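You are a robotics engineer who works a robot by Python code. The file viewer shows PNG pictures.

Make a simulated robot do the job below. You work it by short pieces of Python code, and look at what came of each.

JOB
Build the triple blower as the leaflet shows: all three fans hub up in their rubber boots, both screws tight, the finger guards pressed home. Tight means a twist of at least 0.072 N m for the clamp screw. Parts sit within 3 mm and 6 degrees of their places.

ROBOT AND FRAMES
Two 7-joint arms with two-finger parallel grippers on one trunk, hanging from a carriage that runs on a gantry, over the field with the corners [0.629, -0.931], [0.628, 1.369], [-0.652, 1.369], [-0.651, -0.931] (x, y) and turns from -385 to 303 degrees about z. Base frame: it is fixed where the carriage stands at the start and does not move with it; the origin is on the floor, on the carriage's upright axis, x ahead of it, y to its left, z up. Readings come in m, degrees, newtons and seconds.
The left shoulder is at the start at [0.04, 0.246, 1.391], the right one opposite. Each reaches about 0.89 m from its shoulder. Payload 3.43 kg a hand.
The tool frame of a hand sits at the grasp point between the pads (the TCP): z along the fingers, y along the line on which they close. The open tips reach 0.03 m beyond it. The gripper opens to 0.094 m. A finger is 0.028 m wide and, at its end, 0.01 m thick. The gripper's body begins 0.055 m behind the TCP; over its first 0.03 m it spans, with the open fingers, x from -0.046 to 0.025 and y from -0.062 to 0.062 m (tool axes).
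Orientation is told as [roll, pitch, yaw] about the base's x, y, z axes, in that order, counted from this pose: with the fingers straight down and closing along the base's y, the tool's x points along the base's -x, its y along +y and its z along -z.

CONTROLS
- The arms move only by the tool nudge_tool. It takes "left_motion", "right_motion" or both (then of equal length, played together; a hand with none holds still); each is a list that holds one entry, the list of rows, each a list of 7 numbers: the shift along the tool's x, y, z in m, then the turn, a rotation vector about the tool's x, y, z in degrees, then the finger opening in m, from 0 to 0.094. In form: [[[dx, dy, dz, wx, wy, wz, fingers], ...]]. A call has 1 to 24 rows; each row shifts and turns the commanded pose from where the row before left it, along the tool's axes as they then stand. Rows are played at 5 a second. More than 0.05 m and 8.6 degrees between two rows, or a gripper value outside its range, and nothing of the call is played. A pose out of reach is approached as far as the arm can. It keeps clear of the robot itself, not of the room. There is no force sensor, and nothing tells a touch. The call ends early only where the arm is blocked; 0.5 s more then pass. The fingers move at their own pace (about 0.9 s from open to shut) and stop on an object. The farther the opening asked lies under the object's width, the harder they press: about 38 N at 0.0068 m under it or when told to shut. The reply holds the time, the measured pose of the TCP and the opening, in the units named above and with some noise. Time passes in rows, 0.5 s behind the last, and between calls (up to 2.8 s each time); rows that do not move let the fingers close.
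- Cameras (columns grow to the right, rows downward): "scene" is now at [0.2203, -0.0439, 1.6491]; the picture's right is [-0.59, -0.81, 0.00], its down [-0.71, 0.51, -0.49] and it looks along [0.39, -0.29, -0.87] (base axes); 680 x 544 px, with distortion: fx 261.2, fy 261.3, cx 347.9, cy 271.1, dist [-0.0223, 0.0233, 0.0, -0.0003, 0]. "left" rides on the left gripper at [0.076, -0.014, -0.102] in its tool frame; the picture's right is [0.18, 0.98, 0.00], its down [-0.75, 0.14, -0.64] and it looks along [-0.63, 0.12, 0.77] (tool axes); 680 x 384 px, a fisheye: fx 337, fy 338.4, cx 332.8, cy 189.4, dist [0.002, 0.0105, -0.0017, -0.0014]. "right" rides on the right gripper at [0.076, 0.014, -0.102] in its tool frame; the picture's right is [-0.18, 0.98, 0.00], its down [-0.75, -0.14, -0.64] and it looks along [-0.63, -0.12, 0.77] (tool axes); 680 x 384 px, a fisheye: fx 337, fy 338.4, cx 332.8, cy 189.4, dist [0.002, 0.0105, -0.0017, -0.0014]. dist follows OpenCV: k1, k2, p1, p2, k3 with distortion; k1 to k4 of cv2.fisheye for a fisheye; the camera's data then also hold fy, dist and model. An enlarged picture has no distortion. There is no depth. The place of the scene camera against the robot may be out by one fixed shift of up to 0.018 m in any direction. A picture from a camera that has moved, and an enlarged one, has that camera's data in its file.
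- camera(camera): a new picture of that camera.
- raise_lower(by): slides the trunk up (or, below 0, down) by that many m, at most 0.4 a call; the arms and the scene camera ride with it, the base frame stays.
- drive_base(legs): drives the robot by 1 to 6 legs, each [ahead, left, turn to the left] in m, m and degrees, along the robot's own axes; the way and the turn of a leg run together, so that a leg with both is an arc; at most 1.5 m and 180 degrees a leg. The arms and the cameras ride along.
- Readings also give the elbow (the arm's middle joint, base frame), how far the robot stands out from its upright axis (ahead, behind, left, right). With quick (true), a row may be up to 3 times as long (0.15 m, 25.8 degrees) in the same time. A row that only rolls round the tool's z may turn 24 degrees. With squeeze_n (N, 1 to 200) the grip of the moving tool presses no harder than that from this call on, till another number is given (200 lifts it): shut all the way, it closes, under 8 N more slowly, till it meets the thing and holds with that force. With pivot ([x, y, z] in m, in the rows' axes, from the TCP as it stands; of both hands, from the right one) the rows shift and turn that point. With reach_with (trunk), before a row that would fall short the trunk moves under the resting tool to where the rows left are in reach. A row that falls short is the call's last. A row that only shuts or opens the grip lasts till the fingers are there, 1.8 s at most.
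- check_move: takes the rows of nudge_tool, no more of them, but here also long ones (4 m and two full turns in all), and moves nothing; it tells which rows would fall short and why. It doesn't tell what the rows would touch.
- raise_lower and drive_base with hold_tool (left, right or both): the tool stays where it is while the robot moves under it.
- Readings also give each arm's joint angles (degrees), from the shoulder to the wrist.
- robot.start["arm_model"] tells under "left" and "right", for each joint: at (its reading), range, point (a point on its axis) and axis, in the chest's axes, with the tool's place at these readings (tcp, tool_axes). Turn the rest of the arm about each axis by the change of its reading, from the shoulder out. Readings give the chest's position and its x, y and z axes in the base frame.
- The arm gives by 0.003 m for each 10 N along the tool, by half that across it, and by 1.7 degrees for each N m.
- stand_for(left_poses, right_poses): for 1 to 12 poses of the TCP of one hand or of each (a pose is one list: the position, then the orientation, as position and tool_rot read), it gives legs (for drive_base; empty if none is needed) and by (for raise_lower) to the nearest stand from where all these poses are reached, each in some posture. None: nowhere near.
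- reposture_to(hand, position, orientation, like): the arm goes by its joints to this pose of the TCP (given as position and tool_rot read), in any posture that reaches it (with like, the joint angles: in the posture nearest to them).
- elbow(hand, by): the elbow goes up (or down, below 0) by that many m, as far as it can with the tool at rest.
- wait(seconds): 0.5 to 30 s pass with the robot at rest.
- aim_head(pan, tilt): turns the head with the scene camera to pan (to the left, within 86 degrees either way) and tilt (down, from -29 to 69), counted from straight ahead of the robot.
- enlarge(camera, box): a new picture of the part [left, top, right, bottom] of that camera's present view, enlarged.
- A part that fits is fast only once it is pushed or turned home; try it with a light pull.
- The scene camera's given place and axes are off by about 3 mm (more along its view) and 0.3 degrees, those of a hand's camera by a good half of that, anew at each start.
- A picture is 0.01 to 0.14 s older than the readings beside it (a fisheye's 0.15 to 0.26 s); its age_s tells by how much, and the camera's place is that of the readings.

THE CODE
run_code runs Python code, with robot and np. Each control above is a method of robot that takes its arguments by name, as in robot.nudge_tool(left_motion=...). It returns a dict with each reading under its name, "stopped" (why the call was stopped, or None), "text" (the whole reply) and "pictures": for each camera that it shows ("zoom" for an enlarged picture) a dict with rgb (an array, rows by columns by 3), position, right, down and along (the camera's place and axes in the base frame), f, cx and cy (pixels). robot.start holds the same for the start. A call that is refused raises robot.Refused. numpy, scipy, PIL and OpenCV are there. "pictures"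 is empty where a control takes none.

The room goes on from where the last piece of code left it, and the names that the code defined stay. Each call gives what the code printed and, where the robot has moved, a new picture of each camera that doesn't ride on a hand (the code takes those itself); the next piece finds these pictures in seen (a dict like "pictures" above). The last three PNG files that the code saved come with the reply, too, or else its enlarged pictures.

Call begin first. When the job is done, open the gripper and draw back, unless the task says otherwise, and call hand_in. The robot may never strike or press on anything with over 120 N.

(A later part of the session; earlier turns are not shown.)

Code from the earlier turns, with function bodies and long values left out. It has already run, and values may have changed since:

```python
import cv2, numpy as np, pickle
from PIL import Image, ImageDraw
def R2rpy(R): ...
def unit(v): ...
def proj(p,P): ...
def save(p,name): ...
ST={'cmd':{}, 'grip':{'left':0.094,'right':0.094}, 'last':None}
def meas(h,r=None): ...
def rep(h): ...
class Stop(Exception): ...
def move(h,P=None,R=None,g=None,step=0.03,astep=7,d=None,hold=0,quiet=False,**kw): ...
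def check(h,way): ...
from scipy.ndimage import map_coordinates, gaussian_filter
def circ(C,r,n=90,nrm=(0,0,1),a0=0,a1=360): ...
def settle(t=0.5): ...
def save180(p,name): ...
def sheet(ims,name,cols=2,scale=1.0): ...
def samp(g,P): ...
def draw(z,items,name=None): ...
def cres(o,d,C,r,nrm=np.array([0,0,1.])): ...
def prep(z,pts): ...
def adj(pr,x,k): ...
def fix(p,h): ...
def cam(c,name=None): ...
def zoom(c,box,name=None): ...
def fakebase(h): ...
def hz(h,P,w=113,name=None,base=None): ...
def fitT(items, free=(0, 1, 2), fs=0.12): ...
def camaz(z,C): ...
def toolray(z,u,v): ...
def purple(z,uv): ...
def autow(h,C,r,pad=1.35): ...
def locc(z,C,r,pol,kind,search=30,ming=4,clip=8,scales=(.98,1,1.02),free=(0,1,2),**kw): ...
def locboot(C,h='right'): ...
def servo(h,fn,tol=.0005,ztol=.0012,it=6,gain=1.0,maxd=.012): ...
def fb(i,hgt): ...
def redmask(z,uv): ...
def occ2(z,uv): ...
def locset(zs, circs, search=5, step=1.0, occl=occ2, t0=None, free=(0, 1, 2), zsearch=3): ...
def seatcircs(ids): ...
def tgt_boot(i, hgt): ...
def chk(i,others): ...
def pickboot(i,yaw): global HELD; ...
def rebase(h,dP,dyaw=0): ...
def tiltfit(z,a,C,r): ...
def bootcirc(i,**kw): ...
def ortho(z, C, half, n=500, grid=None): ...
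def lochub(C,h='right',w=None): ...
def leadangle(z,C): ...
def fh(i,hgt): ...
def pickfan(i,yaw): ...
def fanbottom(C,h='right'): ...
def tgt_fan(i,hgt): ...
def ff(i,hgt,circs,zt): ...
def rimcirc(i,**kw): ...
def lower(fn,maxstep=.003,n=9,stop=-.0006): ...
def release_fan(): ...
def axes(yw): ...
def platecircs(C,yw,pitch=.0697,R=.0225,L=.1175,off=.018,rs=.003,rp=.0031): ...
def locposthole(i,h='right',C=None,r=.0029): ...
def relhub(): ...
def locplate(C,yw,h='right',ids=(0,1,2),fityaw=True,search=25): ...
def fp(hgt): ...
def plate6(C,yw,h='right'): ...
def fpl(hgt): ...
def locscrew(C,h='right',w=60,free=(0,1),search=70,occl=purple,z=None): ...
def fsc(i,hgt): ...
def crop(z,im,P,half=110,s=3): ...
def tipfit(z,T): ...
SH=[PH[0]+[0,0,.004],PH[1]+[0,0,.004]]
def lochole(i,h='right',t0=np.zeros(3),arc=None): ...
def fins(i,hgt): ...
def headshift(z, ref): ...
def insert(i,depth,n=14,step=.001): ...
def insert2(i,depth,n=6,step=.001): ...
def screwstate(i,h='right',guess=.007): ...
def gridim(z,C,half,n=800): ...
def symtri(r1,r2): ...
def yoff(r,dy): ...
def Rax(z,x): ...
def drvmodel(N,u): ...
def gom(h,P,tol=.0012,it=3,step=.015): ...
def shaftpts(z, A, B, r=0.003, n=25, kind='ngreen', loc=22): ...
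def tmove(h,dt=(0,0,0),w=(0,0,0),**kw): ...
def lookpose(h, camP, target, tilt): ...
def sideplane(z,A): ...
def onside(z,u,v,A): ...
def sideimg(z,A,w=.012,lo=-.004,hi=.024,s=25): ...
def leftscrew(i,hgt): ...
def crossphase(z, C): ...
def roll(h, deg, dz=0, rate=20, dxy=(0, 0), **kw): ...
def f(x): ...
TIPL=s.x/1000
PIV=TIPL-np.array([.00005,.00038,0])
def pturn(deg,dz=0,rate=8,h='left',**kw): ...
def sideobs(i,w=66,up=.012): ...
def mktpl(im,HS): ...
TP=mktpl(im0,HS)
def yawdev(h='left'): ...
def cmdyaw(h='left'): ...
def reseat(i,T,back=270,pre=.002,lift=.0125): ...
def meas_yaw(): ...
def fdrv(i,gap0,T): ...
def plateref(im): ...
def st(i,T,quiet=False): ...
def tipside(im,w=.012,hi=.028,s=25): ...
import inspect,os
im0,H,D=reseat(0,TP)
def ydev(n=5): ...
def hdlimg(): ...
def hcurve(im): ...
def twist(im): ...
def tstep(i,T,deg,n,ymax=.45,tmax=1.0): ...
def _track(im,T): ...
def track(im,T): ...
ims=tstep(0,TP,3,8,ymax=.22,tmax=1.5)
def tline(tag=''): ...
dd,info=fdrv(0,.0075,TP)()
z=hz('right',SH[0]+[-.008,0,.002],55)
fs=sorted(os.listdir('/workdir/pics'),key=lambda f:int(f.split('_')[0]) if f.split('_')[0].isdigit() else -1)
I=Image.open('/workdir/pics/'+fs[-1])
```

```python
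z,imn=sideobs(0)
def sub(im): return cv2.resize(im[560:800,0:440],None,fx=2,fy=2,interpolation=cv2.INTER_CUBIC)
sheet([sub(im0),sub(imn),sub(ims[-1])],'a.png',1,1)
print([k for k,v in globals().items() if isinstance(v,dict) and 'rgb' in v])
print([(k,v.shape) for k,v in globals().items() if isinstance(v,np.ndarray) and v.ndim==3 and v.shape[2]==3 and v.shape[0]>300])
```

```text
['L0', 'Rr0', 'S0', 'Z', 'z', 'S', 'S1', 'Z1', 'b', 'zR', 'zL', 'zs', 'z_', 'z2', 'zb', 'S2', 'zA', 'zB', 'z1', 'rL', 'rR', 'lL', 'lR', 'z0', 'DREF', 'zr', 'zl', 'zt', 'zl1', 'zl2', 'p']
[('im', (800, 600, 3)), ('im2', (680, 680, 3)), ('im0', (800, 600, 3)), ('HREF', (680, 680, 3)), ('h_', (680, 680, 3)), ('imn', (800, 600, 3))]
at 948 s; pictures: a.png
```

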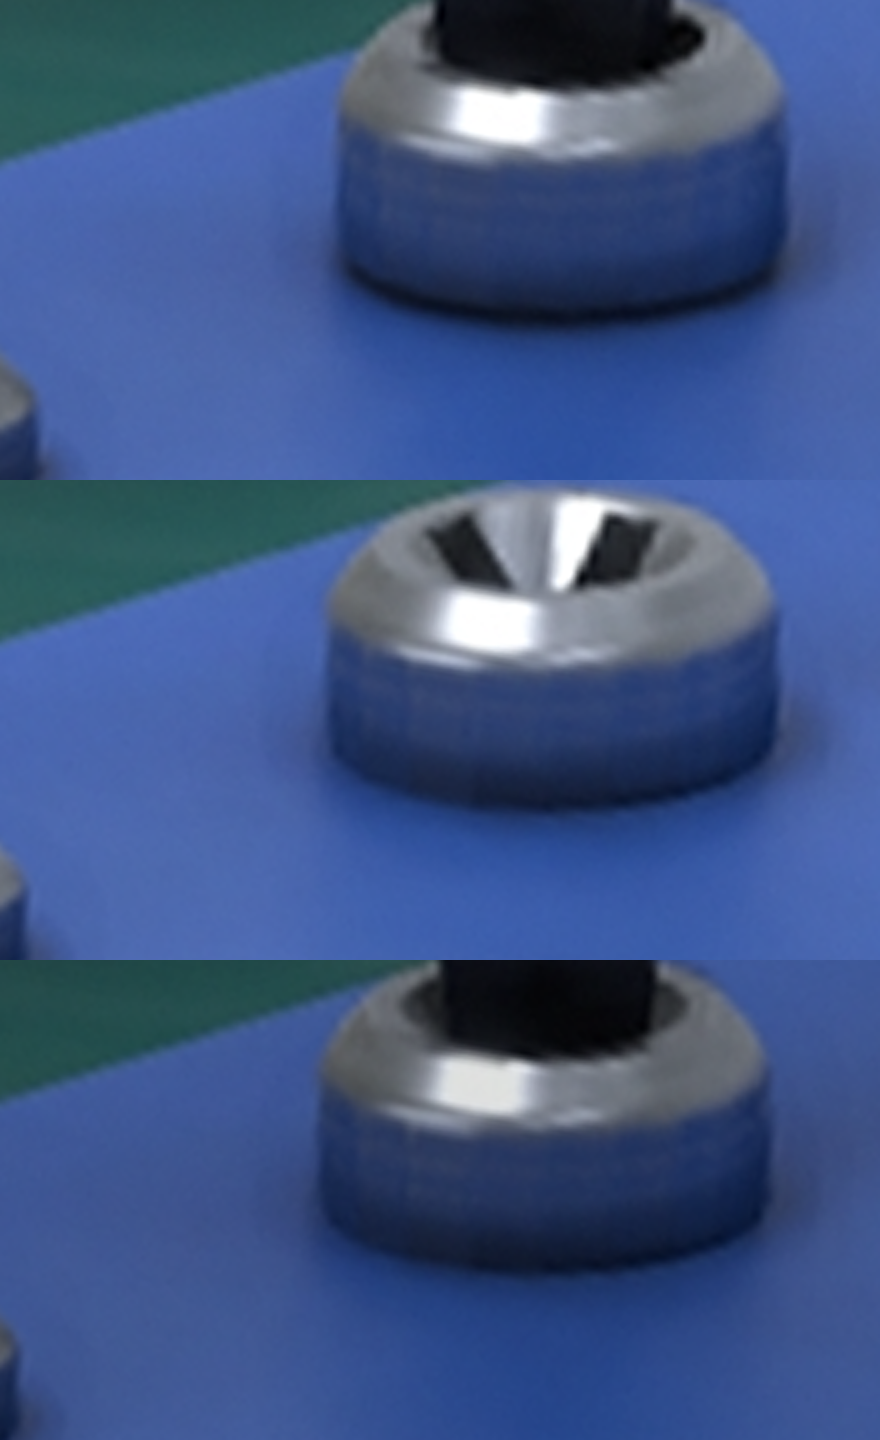

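```python
def tipcal(i,turns):
    A=[];b=[];zz=[]
    for t in turns:
        if t: pturn(t)
        settle(); z,im=sideobs(i); tp=tipside(im); n_,e_=sideplane(z,SH[i]); P,R=meas('left'); tip=P+R@TIPL
        o=z['position']; d=tip-o; X=o+d*((SH[i]-o)@n_)/(d@n_); pe=(X-SH[i])@e_*1000; pz=(X-SH[i])[2]*1000
        A.append([e_@R[:,0],e_@R[:,1],1]); b.append(tp[0]-pe); zz.append(tp[1]-pz); print(round(meas_yaw(),1),np.round(tp,2),round(pe,2),round(pz,2),'yawdev %.2f'%yawdev())
    s=np.linalg.lstsq(np.array(A),np.array(b),rcond=None)[0]; print('dTIP',s,'res',np.array(A)@s-b,'z',np.round(zz,2)); return s
print(TIPL,PIV)
move('left',d=[0,0,.002],quiet=True)
s=tipcal(0,[0,90,-45,-45,-45,-45,-45,-45,270-0])
```

```text
[-0.0014  0.0014  0.1802] [-0.0015  0.001   0.1802]
-98.7 [ 0.74 13.48] 2.32 13.61 yawdev -0.16
-8.9 [ 1.   12.44] -1.62 13.71 yawdev -0.36
-53.5 [ 0.1  12.32] -1.49 12.17 yawdev 0.04
-98.9 [-1.1  13.32] 0.66 13.23 yawdev -0.36
-143.7 [-1.31 12.24] 1.96 10.66 yawdev -0.16
171.4 [-1.91 13.08] 0.54 10.94 yawdev -0.06
126.3 [-0.92 14.12] 1.13 11.49 yawdev -0.16
81.3 [ 1.25 14.2 ] 0.02 12.96 yawdev -0.16
-9.1 [ 1.15 13.56] 0.33 10.72 yawdev -0.56
dTIP [-1.4095 -2.3774 -0.4149] res [ 0.085  -0.4885 -0.9657  0.2498  0.2855 -0.506   0.6066 -0.5662  1.2995] z [-0.13 -1.27  0.15  0.09  1.58  2.14  2.63  1.24  2.84]
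at 973 s; pictures: scene, 2266_zoom.png, 2269_zoom.png, 2273_zoom.png
```

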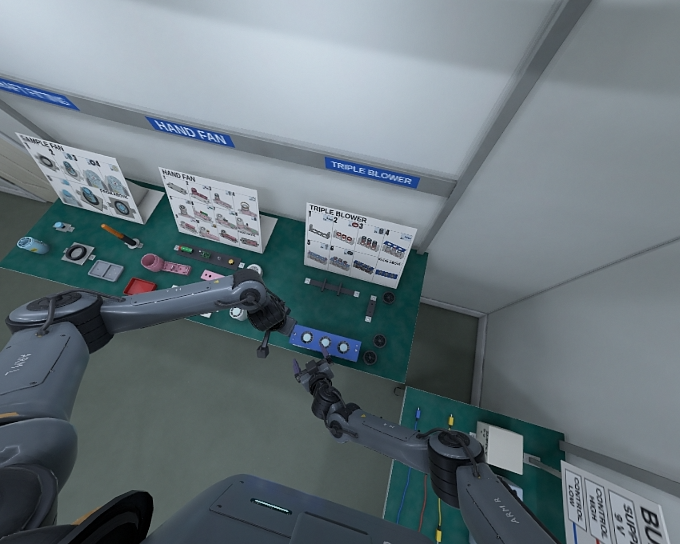

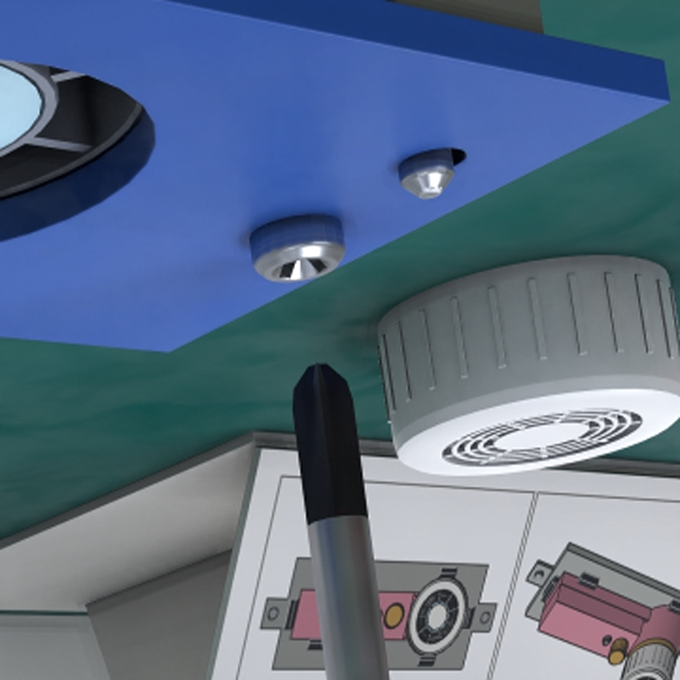

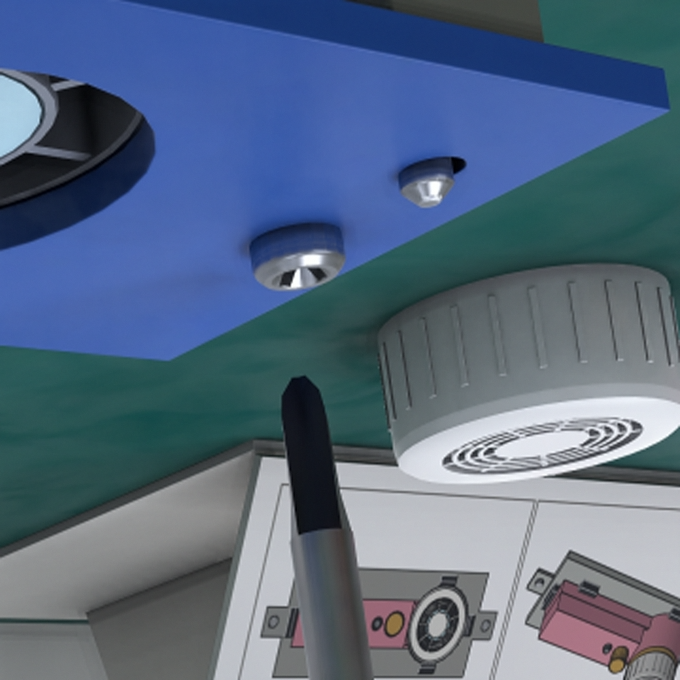

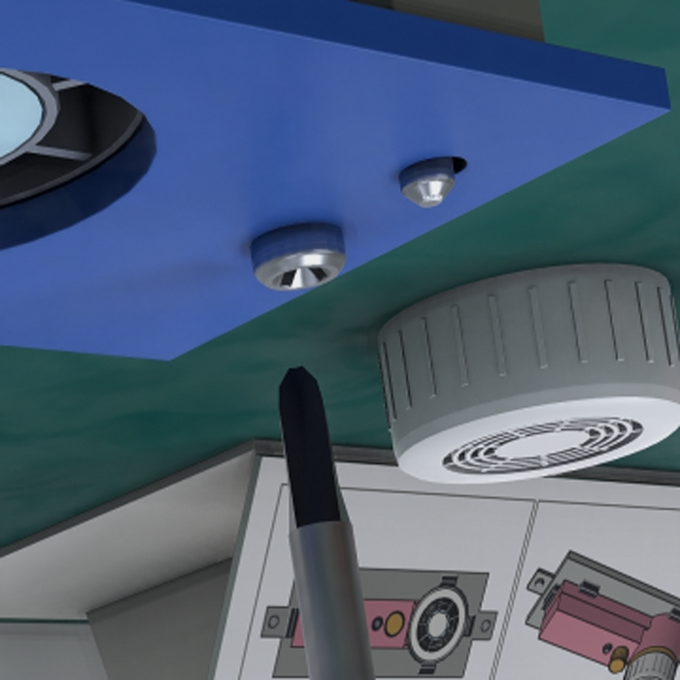

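```python
TIPL=np.array([-.0023,-.00105,.1802]); PIV=np.array([-.0024,-.0012,.1802])
def seat(i,T,pre=.0035,lead=2):
    d=servo('left',fdrv(i,.0075,T),tol=.0008,ztol=.002,gain=.8,it=5)
    e=((ST['phase'][0]-10.8-meas_yaw())+45)%90-45; print('  phase %.1f error %.1f'%(ST['phase'][0],e)); ST['simgs']=ST['imgs']
    if abs(e+lead)>1: pturn(e+lead)
    move('left',d=[d[0]*.5,d[1]*.5,d[2]-.0075-.002],step=.003,quiet=True); settle(); im,H,D=st(i,T)
    gap=D[1]-H[1]-T.get('seat',12.2)
    move('left',d=[0,0,-max(gap,0)/1000-.0015],step=.001,quiet=True); settle(); im,H,D=st(i,T)
    if D[1]-H[1]>T.get('seat',12.2)+.5: save(im,'a.png'); raise Stop('not seated')
    if pre>.0015: move('left',d=[0,0,-(pre-.0015)],step=.001,quiet=True); settle(); im,H,D=st(i,T)
    return im,H,D
im,H,D=seat(0,TP); save(ST['simgs'][1],'b.png')
pturn(-6,rate=3); settle(); im,H,D=st(0,TP)
def cyc(n):
    out=[]
    for k in range(n):
        pturn(6); row=[]
        for s_ in (1.5,1.5,1.5,2.0,.7):
            pturn(-s_); row.append(yawdev())
        out.append(row)
    out=np.array(out); print(np.round(out,2)); print('mean',np.round(out.mean(0),3),'sem',np.round(out.std(0)/np.sqrt(n-1),3)); return out
o1=cyc(8)
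im,H,D=st(0,TP); save(im,'a.png')
```

```text
servo 0 [-0.8   1.72 -1.55] ('side e', np.float64(1.62), 'left e', np.float64(2.17), (0.041, 102), array([ 6. , 37.7]), array([-0.42,  4.85]))
  servo 1 [-0.15 -0.22 -0.3 ] ('side e', np.float64(-0.22), 'left e', np.float64(0.35), (0.031, 89), array([ 5.4, 33.7]), array([-0.42,  4.81]))
  phase 5.4 error 3.7
gap under head -0.06 e -0.46 blade over head [-0.08 12.55] dev [-4.4  1.3  3.3] [0.1, 0.2, -3.3] yawdev -0.44 j7 124.6 w 0.0299
gap under head -0.01 e -0.46 blade over head [-0.1  12.15] dev [-4.3  1.4  4.7] [0.1, 0.3, -3.3] yawdev -0.44 j7 124.5 w 0.0299
gap under head -0.09 e -0.58 blade over head [ 0.18 12.19] dev [-3.   1.8  6.1] [0.1, 0.2, -3.2] yawdev -0.34 j7 124.5 w 0.0299
gap under head 0.02 e -0.54 blade over head [-0.08 12.15] dev [-2.8  1.2  6.1] [0.1, 0.2, -9.1] yawdev -0.24 j7 119.6 w 0.0299
[[-0.04 -0.04 -0.04  0.16  0.26]
 [-0.14 -0.14 -0.04  0.06  0.16]
 [-0.44 -0.14 -0.24  0.16 -0.04]
 [-0.14 -0.24 -0.34  0.36  0.16]
 [-0.04 -0.04 -0.14  0.16  0.06]
 [-0.34 -0.24 -0.24  0.36 -0.04]
 [-0.34 -0.24 -0.04  0.36  0.26]
 [-0.34 -0.34 -0.24 -0.04  0.26]]
mean [-0.224 -0.174 -0.162  0.201  0.139] sem [0.055 0.037 0.041 0.053 0.045]
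gap under head -0.00 e -0.18 blade over head [-0.44 12.19] dev [-4.3  1.8  7. ] [-0.3, 0.0, -18.2] yawdev 0.26 j7 109.9 w 0.0299
at 1004 s; pictures: scene, b.png, a.png
```

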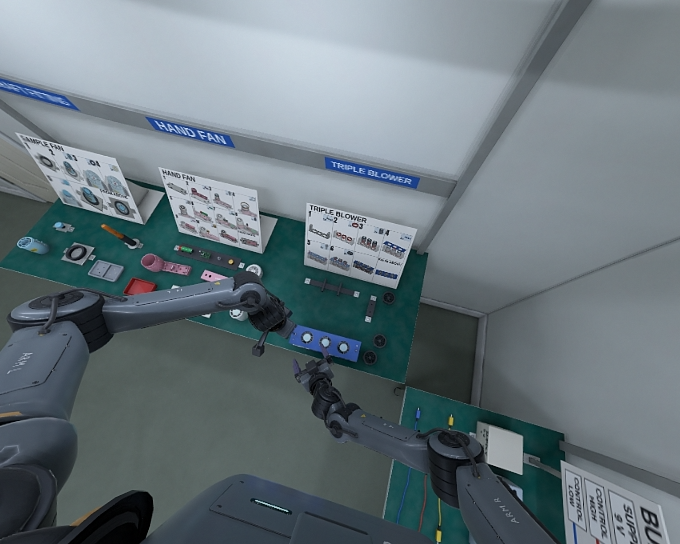

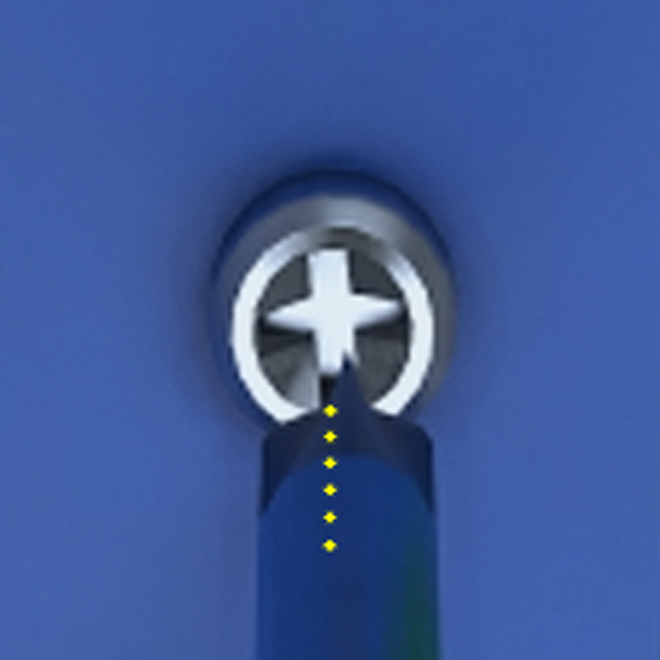

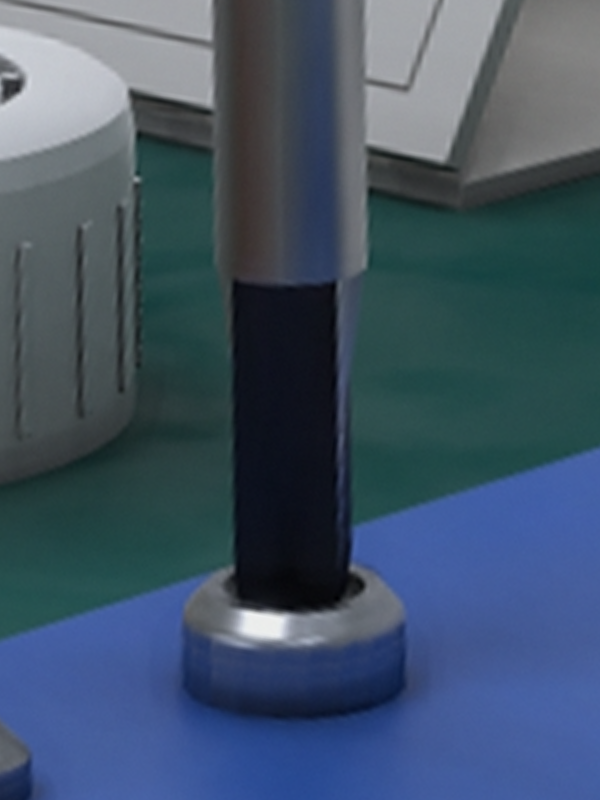

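```python
tline('loaded')
pturn(3); move('left',d=[0,0,.0135],step=.004,quiet=True); settle(); tline('free')
dd,info=fdrv(0,.0075,TP)(); print(dd*1000,info)
save(ST['imgs'][1],'b.png'); save(ST['imgs'][0],'a.png'); save(hdlimg(),'c.png')
```

```text
loaded cmd -18.46 yaw -18.2 yawdev +0.26 twist -0.86 slip 0.1 j7 109.9 w 0.0299
free cmd -15.46 yaw -15.5 yawdev -0.04 twist -0.92 slip 0.1 j7 114.7 w 0.0294
[ 2.1267 -0.5647 -0.0711] ('side e', np.float64(-2.44), 'left e', np.float64(-0.67), (0.041, 81), array([-1.6, 23.2]), array([-0.38,  4.53]))
at 1007 s; pictures: scene, b.png, a.png, c.png
```

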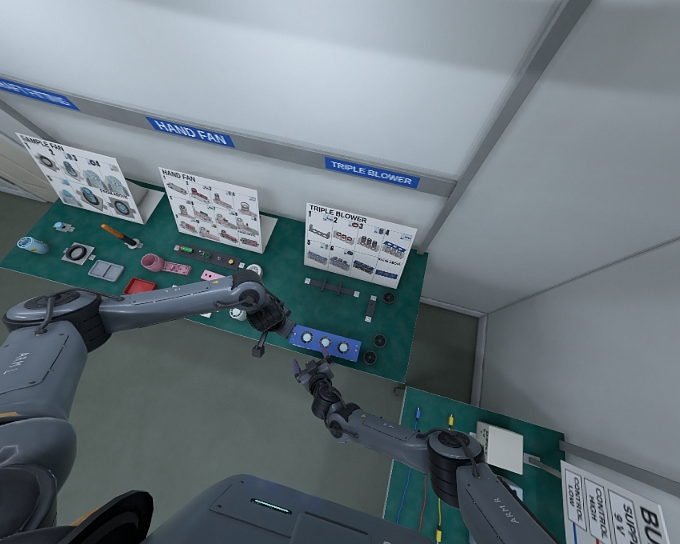

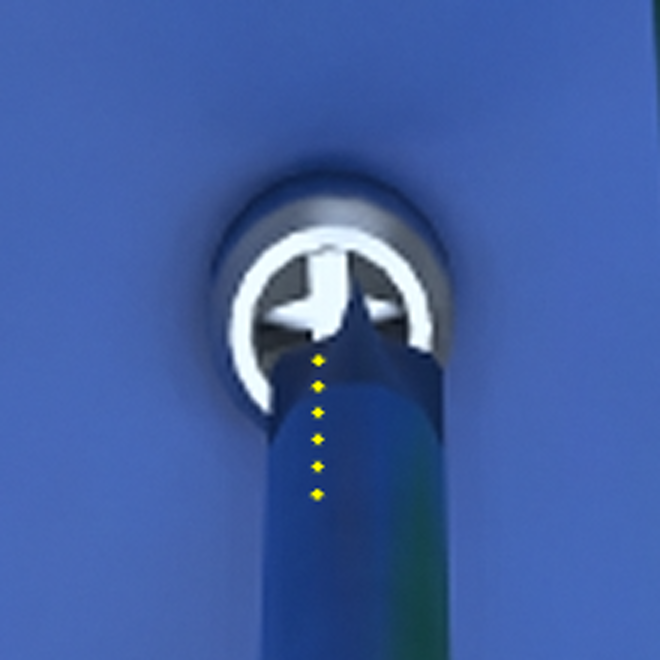

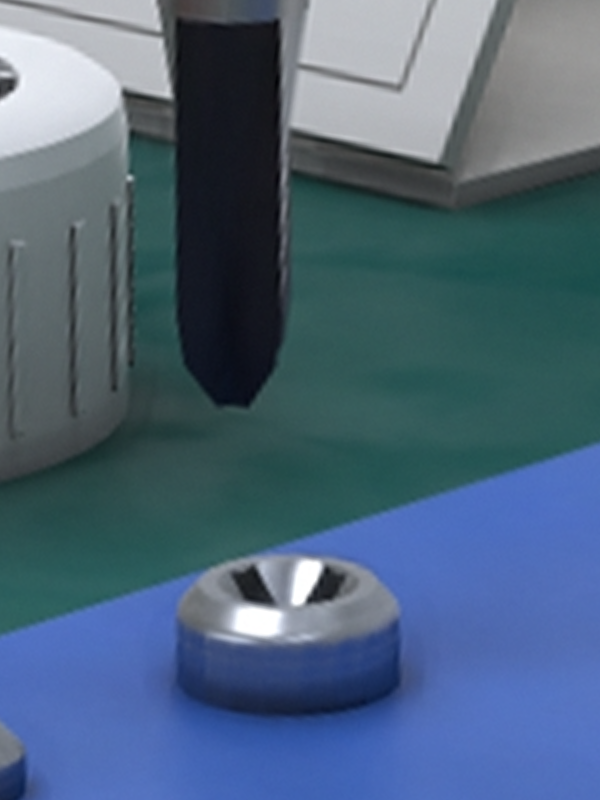

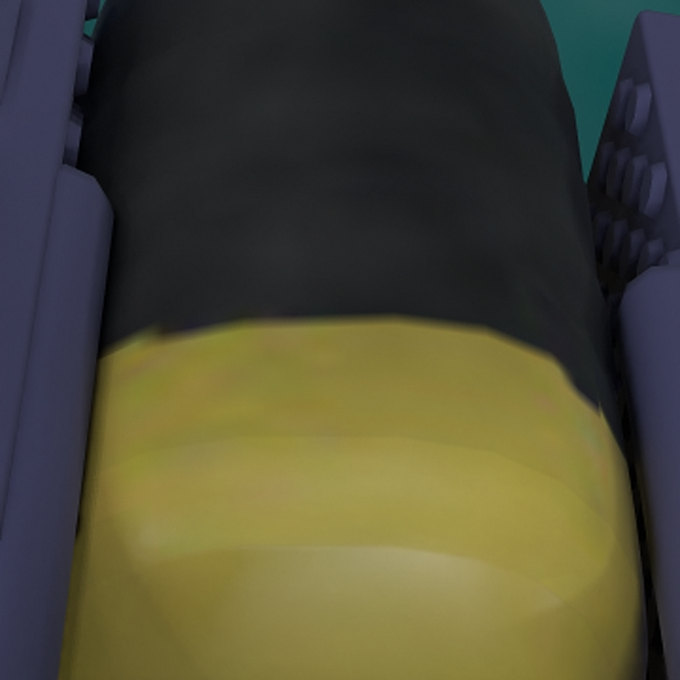

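```python
TP0=TP
move('left',d=[0,0,.03],step=.01,quiet=True)
print(ST['cmd']['right'][0],R2rpy(ST['cmd']['right'][1]))
move('right',[.44,-.35,.96],step=.02,quiet=True)
move('right',[.45,-.575,.96],step=.03,quiet=True)
move('right',[.489,-.541,.925],step=.015,quiet=True); settle(); rep('right')
z,im=sideobs(1); save(im,'a.png'); save180(z,'b.png'); save(cam('right'),'c.png')
```

```text
[ 0.475 -0.315  0.93 ] [  0. -45.  45.]
right t1012.9 pos [ 0.4908 -0.5379  0.9259] rpy [-0.2, -45.0, 45.0] w 0.0942 dev mm [1.8 3.1 0.9] deg [-0.1 -0.1 -0.1] q [  23   31 -114   78   34  -19   50]
at 1013 s; pictures: scene, a.png, b.png, c.png
```

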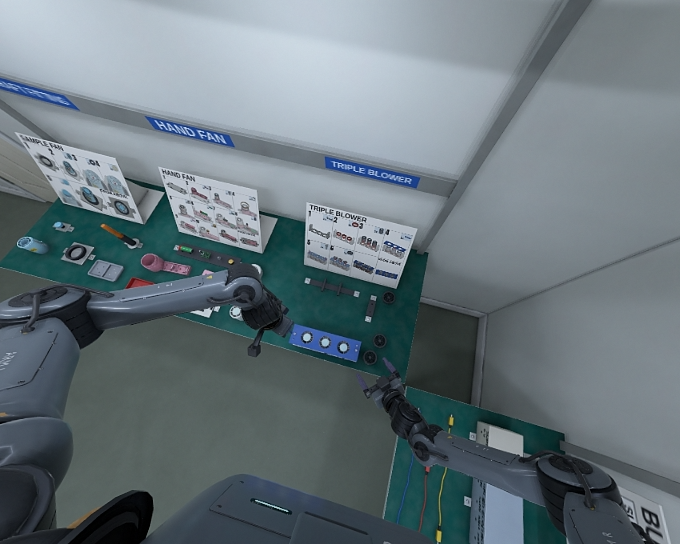

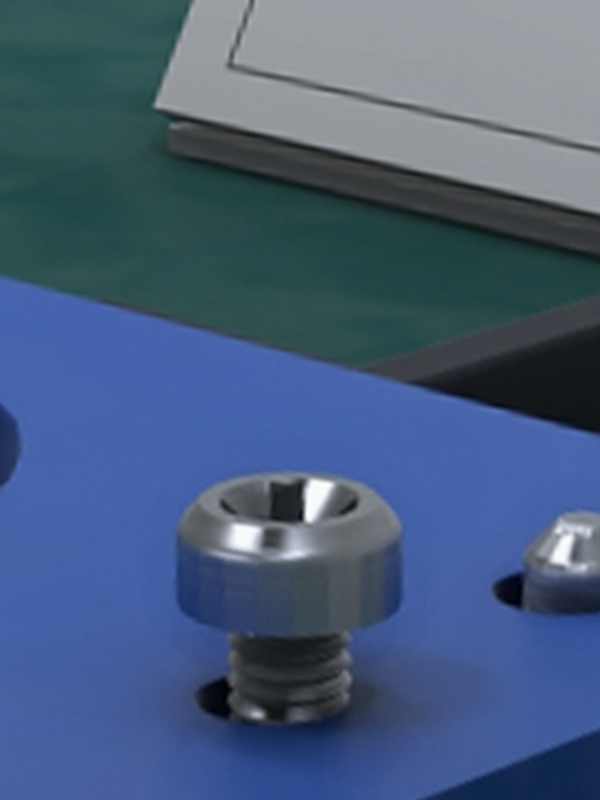

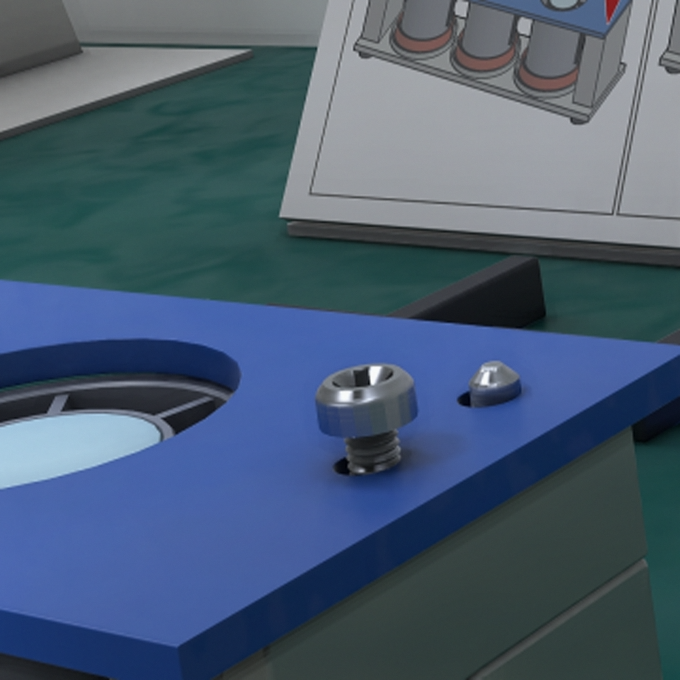

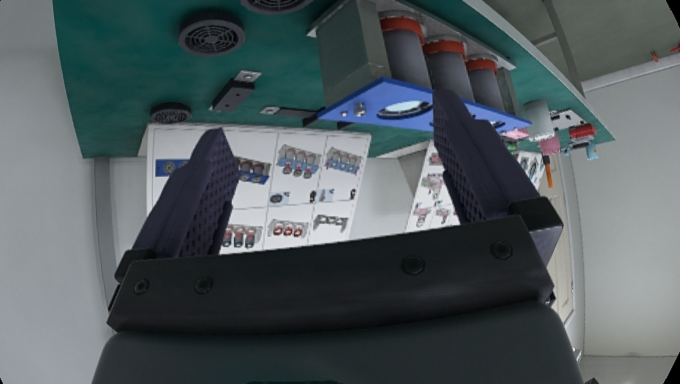

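```python
BG1=im.copy()
TP1=mktpl(im,np.array([-.4,8.12])); TP1['z0']=-.12; TP1['slope']=0; TP1['pin']=im[505:625,485:580].astype(np.float32).copy()
plateref0=plateref
def plateref(im):
    m=cv2.matchTemplate(im[440:700,420:].astype(np.float32),TP1['pin'],cv2.TM_SQDIFF); k=np.unravel_index(m.argmin(),m.shape); ST['pinx']=(k[1]+420-485)/25; return (k[0]+440)/25
TP1['pref']=plateref(im); print(TP1['pref'],ST['pinx'])
def _track(im,T):
    g=im.astype(np.float32); m=cv2.matchTemplate(g[:,:],T['head'],cv2.TM_SQDIFF); m=m[max(0,T['hy']-40):]; k=np.unravel_index(m.argmin(),m.shape); ky=k[0]+max(0,T['hy']-40)
    H=T['HS']+[(k[1]-T['hx'])/25,-(ky-T['hy'])/25]
    mx=g.max(2); r0=int((28-H[1]-7.5)*25); gm=g[r0-8:r0+8].mean(0); row=(gm.max(1)<48)&(gm[:,1]<gm[:,2]+3); c0=int((H[0]+12)*25); xs=np.where(row[c0-100:c0+100])[0]+c0-100; cx=(xs.min()+xs.max())/2 if len(xs) else c0
    col=np.median(mx[:,int(cx)-30:int(cx)+30],1); up=np.where(col[:r0]>60)[0]; top=28-up.max()/25 if len(up) else np.nan
    return H,np.array([cx/25-12,top])
P,R=ST['cmd']['left']; print('tip now',meas('left')[0]+meas('left')[1]@TIPL)
dxy=SH[1]-SH[0]
print(check('left',[(P+dxy*[1,1,0],R)]))
```

```text
20.2 0.0
tip now [ 0.5457 -0.2211  0.9056]
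every row is in reach
{'stopped': None, 'text': 'every row is in reach', 'every row is in reach': '', 'pictures': {}}
at 1013 s; pictures: scene
```

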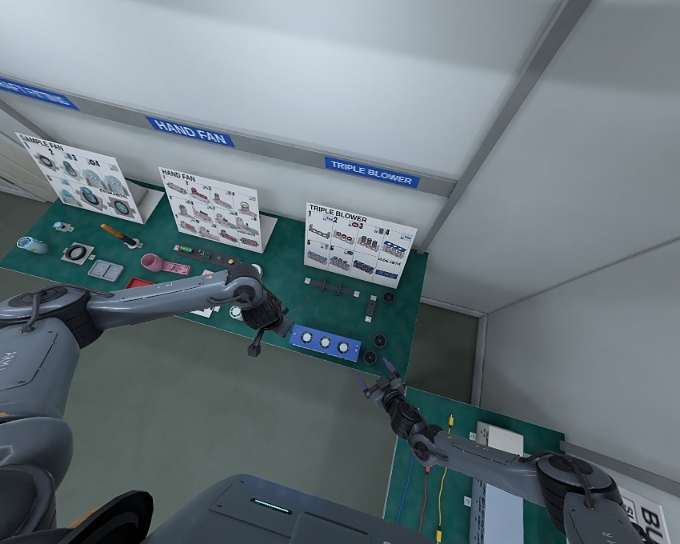

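```python
pturn(-30)
move('left',d=dxy*[1,1,0],step=.02,quiet=True); settle(); rep('left'); print('tip now',meas('left')[0]+meas('left')[1]@TIPL)
C,zl,q=leftscrew(1,.0082); print(C,q,crossphase(zl,C))
tip=zl['tcp']+zl['R']@TIPL
save(draw(zl,[np.array([tip+[0,0,k*.003] for k in range(6)]),circ(C,.0035,24)]),'a.png')
save180(hz('right',SH[1]+[0,0,.025],110),'b.png')
```

```text
left t1017.6 pos [ 0.5494 -0.4541  1.088 ] rpy [-0.1, 0.1, -45.8] w 0.0294 dev mm [-6.7  2.7  4.7] deg [ 0.   0.1 -0.3] q [  57   12 -100   93  -74  -33  123] 
tip now [ 0.5498 -0.4565  0.9078]
[ 0.5518 -0.4573  0.8744] (0.038, 120, 76.2, 'dz by size', np.float64(0.5)) (np.float64(-43.276954533544725), np.float64(32.605592409913996))
at 1018 s; pictures: scene, a.png, b.png
```

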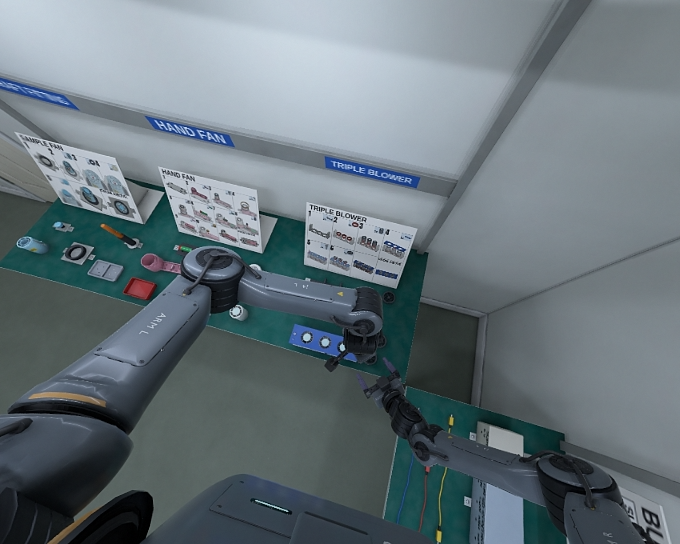

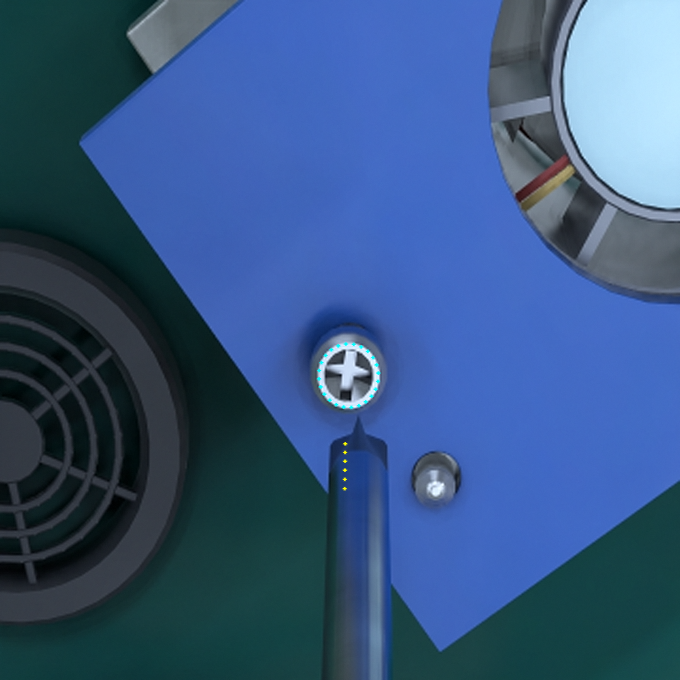

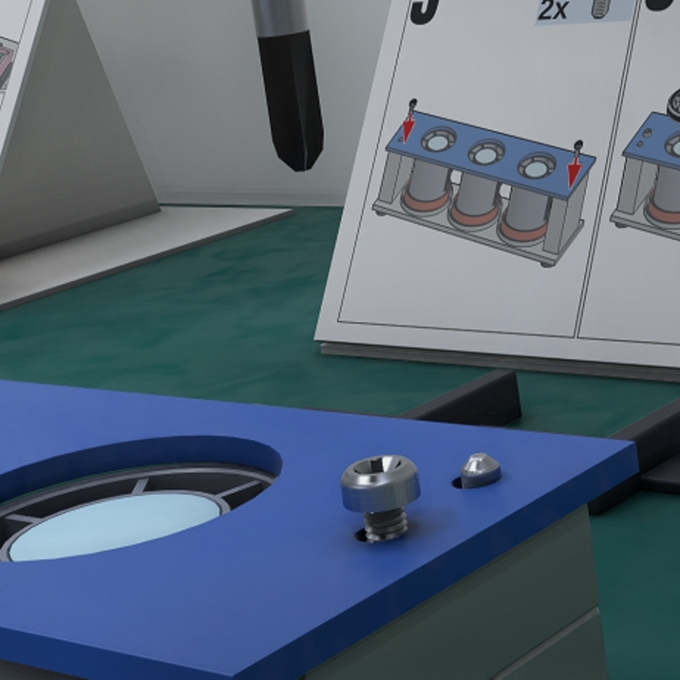

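```python
def toolimg(z,hw=.008,s=20):
    a=np.arange(-hw,hw,1e-3/s); X,Y=np.meshgrid(-a,a,indexing='ij')   # rows: -x, cols: +y
    P=z['tcp']+(np.stack([X,Y,np.full_like(X,.1802)],-1).reshape(-1,3))@z['R'].T
    uv=proj(z,P).reshape(*X.shape,2).astype(np.float32); return cv2.remap(z['rgb'],uv[...,0],uv[...,1],cv2.INTER_CUBIC)
TIPREF=np.array([-.00127,-.00005,.1802])
ti=toolimg(zl); g=cv2.GaussianBlur(ti,(0,0),1.5).astype(int)
m=(g[...,2]<105)&(g[...,0]<70); m[:110]=False; m[260:]=False
m=cv2.morphologyEx(m.astype(np.uint8),cv2.MORPH_OPEN,np.ones((3,3),np.uint8)); n,lab,s_,_=cv2.connectedComponentsWithStats(m); m=lab==1+s_[1:,4].argmax()
v=ti.copy(); v[m]=[255,0,0]; sheet([ti,v],'a.png',2,2)
```

```text
at 1018 s; pictures: a.png
```

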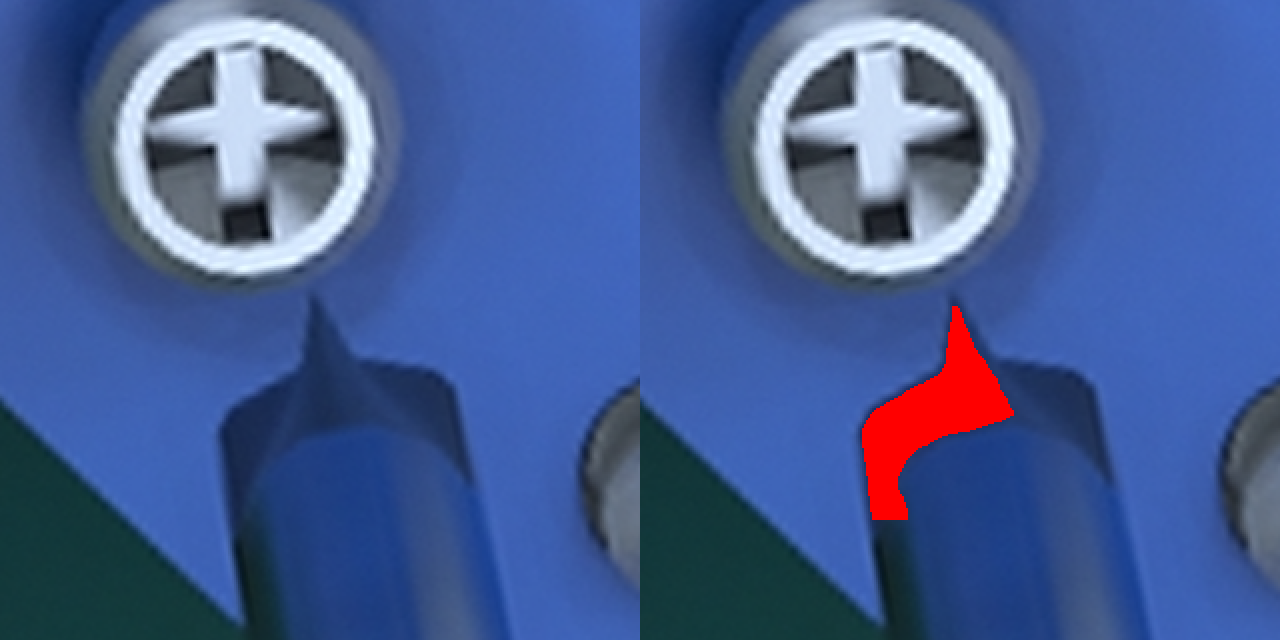

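```python
OUT=np.array([(240,510),(222,428),(232,408),(260,388),(303,366),(314,297),(352,360),(420,366),(445,375),(457,392),(472,480)])/2.
pts=[];nrm=[]
for a,b in zip(OUT[:-1],OUT[1:]):
    L=np.linalg.norm(b-a); t=(b-a)/L
    for u in np.arange(1,L,2): pts.append(a+t*u); nrm.append([t[1],-t[0]])
OP=np.array(pts); ON=np.array(nrm)
def tipfind(z):
    ti=toolimg(z); B=gaussian_filter(ti.astype(float)[...,2]+.5*ti.astype(float)[...,0],1.5); gy,gx=np.gradient(B); S=np.zeros((141,141)); r=np.arange(-70,71)
    for p,n in zip(OP,ON):
        ys=np.clip(int(round(p[1]))+r,0,319); xs=np.clip(int(round(p[0]))+r,0,319)
        S+=np.clip(gx[np.ix_(ys,xs)]*n[0]+gy[np.ix_(ys,xs)]*n[1],-5,5)
    k=np.unravel_index(gaussian_filter(S,1).argmax(),S.shape); dy,dx=r[k[0]],r[k[1]]
    for p in OP: cv2.circle(ti,(int(p[0]+dx),int(p[1]+dy)),1,(255,255,0),-1)
    return TIPREF+np.array([-dy/20,dx/20,0])/1000,S[k]/len(OP),ti
print(tipfind(zl)[:2])
def fdrv(i,gap0,T):
    def fn():
        global TIPL,PIV
        z,im=sideobs(i); H,D=track(im,T); t=tipside(im,hi=.028); n_,e_=sideplane(z,SH[i]); C,zl,q=leftscrew(i,(H[1]+T['shift']-T['z0'])/1000)
        tl,sc,ti=tipfind(zl)
        if sc>2.2 and np.linalg.norm(tl-TIPL)<.004: TIPL=tl; PIV=tl+[-.0001,-.0002,0]
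        else: print('  tip not found',tl,sc)
        o=zl['position']; d=unit(C-o); tip=zl['tcp']+zl['R']@TIPL; g0=(t[1]-H[1])/1000; gap=g0
        for it in range(3):
            Sx=o+d*((tip[2]-gap)-o[2])/d[2]; gap=g0-.27*((tip-Sx)@n_)
        ST['imgs']=[im,crop(zl,draw(zl,[np.array([tip+[0,0,k*.003] for k in range(6)])]),C,110,3),ti]; ph=crossphase(zl,C); ST['phase']=ph; ST['H']=H
        dd=Sx+[0,0,gap0]-tip; dd=dd+e_*0.7*(-(t[0]-H[0])/1000-dd@e_)
        return dd,'side e %.2f left e %.2f fit %s phase %s H %s tip %s sc %.1f'%(t[0]-H[0],(tip-Sx)@e_*1000,q[:2],np.round(ph,1),np.round(H,2),np.round(TIPL[:2]*1000,2),sc)
    return fn
TIPL=TIPREF.copy(); PIV=TIPL.copy()
pturn(-43.3-10.8+2-meas_yaw())
P,R=meas('left'); tip=P+R@TIPL
move('left',d=C+[0,0,.010]-tip,step=.006,quiet=True); settle()
dd,info=fdrv(1,.0075,TP1)(); print(dd*1000,info)
sheet([ST['imgs'][0],ST['imgs'][1],ST['imgs'][2]],'a.png',3,.8)
```

```text
(array([-0.0012, -0.0002,  0.1802]), np.float64(4.952174116421065))
[-0.7519 -0.6818 -3.8662] side e -0.01 left e 0.17 fit (0.042, 99) phase [-43.4  26.8] H [-0.6   8.04] tip [-1.17 -0.1 ] sc 4.6
at 1020 s; pictures: scene, a.png
```

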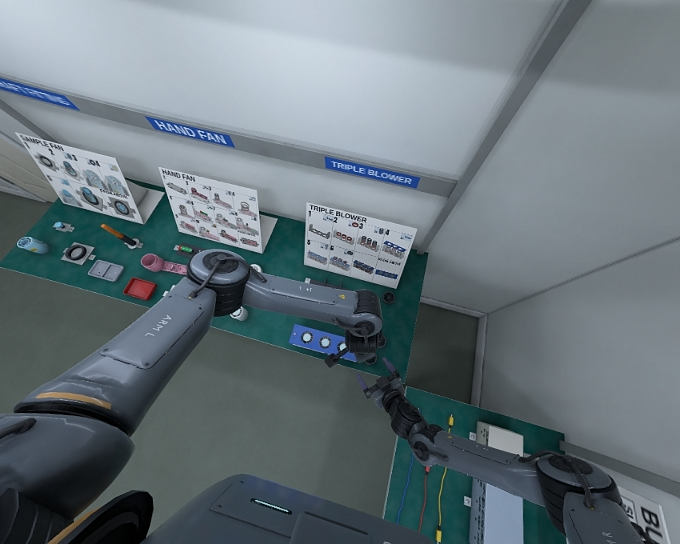

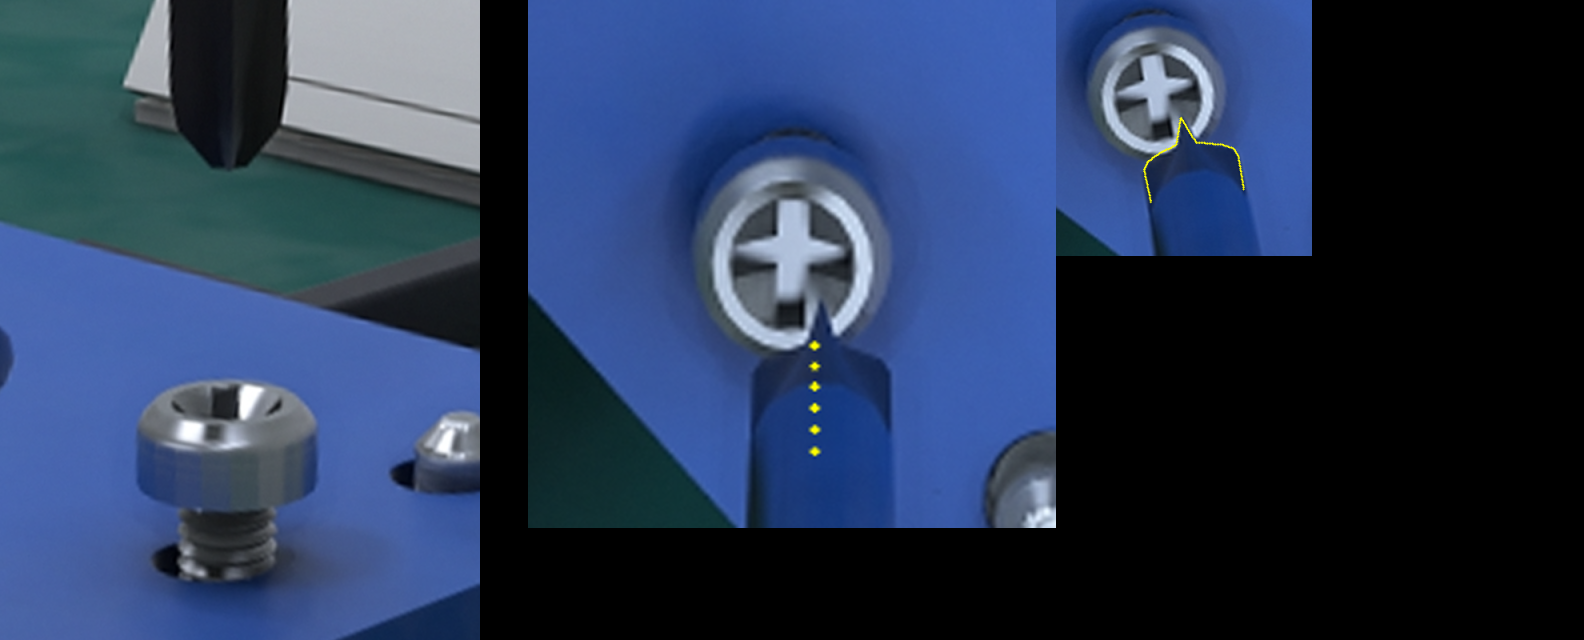

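```python
im,H,D=seat(1,TP1,pre=.0015,lead=0); ims=[im]
for k in range(2):
    pturn(-45,dz=-.0001); settle(); im,H,D=st(1,TP1); ims.append(im)
    if D[1]-H[1]>12.8: break
sheet(ims,'a.png',3,.8)
```

```text
servo 0 [-0.81 -0.65 -3.9 ] side e 0.03 left e 0.28 fit (0.038, 101) phase [-43.5  29.8] H [-0.6   8.04] tip [-1.22 -0.05] sc 4.5
  servo 1 [ 0.31 -0.34 -0.7 ] side e -0.50 left e -0.35 fit (0.032, 80) phase [43.6 25.4] H [-0.6   8.04] tip [-1.17 -0.1 ] sc 4.3
  phase 43.6 error -5.3
gap under head 4.24 e -0.56 blade over head [-0.14 12.48] dev [-7.3  0.8  3.2] [-0.1, 0.1, -57.2] yawdev -0.15 j7 106.5 w 0.0294
gap under head 4.24 e -0.68 blade over head [-0.1  12.04] dev [-7.   0.5  4.5] [-0.1, 0.3, -57.2] yawdev -0.15 j7 106.4 w 0.0294
gap under head 4.12 e -0.64 blade over head [-0.   12.08] dev [-5.7  1.   4.4] [-0.4, 0.0, -102.6] yawdev -0.55 j7 66.3 w 0.0294
gap under head 4.04 e -0.60 blade over head [ 0.02 12.08] dev [-7.   1.7  5.2] [-0.3, -0.2, -147.5] yawdev -0.45 j7 28.1 w 0.0294
at 1029 s; pictures: scene, a.png
```

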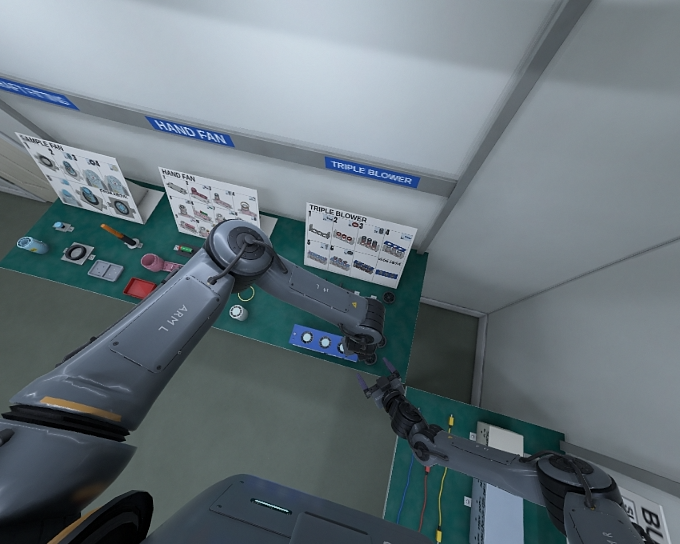

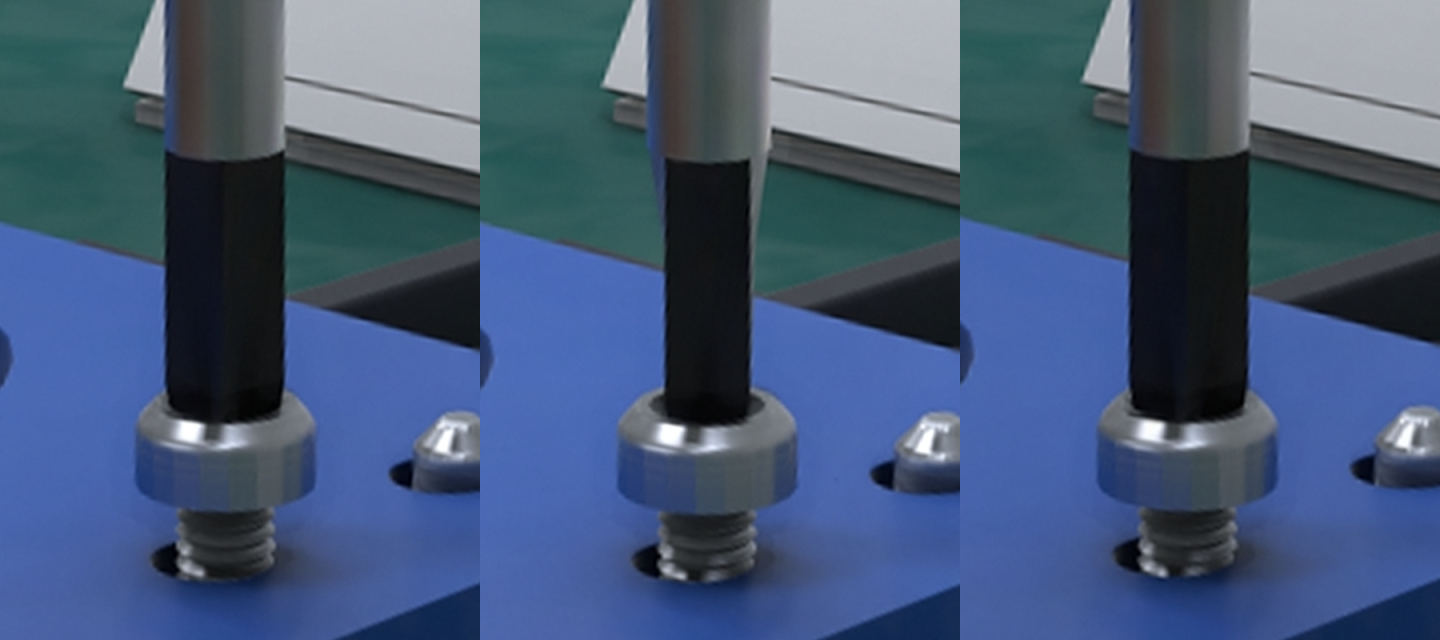

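```python
TP1['seat']=12.06
o2=cyc(8)
im,H,D=st(1,TP1); ims=[im]
for t in (50,60,60):
    pturn(-t,dz=-t/360*.0008); settle(); im,H,D=st(1,TP1); ims.append(im)
    if D[1]-H[1]>12.7: break
print(ST['last']['left_joint angles'],ST['last']['left_elbow'])
sheet(ims,'a.png',4,.68)
```

```text
[[-0.35 -0.55  0.05 -0.35 -0.35]
 [-0.25 -0.35 -0.35 -0.15 -0.25]
 [-0.15 -0.25 -0.15  0.05 -0.25]
 [-0.15 -0.25 -0.35  0.05 -0.15]
 [-0.05 -0.05  0.05 -0.15  0.15]
 [-0.35 -0.25 -0.45 -0.25 -0.35]
 [-0.25 -0.35 -0.35 -0.15  0.05]
 [-0.35 -0.35 -0.25 -0.25  0.05]]
mean [-0.241 -0.303 -0.228 -0.153 -0.141] sem [0.04  0.05  0.067 0.05  0.069]
gap under head 4.04 e -0.48 blade over head [ 0.18 12.08] dev [-5.5  1.4  5.2] [-0.2, -0.2, -156.6] yawdev 0.05 j7 20.1 w 0.0294
gap under head 3.88 e -0.64 blade over head [-0.   12.08] dev [-6.2  0.8  4.7] [0.2, -0.4, 153.0] yawdev -0.35 j7 -29.7 w 0.0294
gap under head 3.76 e -0.56 blade over head [ 0.52 12.08] dev [-7.   1.4  5.4] [0.0, 0.1, 92.9] yawdev -0.45 j7 -89.1 w 0.0294
gap under head 3.64 e -0.56 blade over head [-0.06 12.08] dev [-6.1  2.9  5.2] [-0.1, 0.3, 33.0] yawdev -0.35 j7 -146.6 w 0.0294
[73.9, -1.0, -131.8, 90.2, -48.3, -16.1, -146.6] [0.5981, -0.246, 1.5058]
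at 1061 s; pictures: scene, a.png
```

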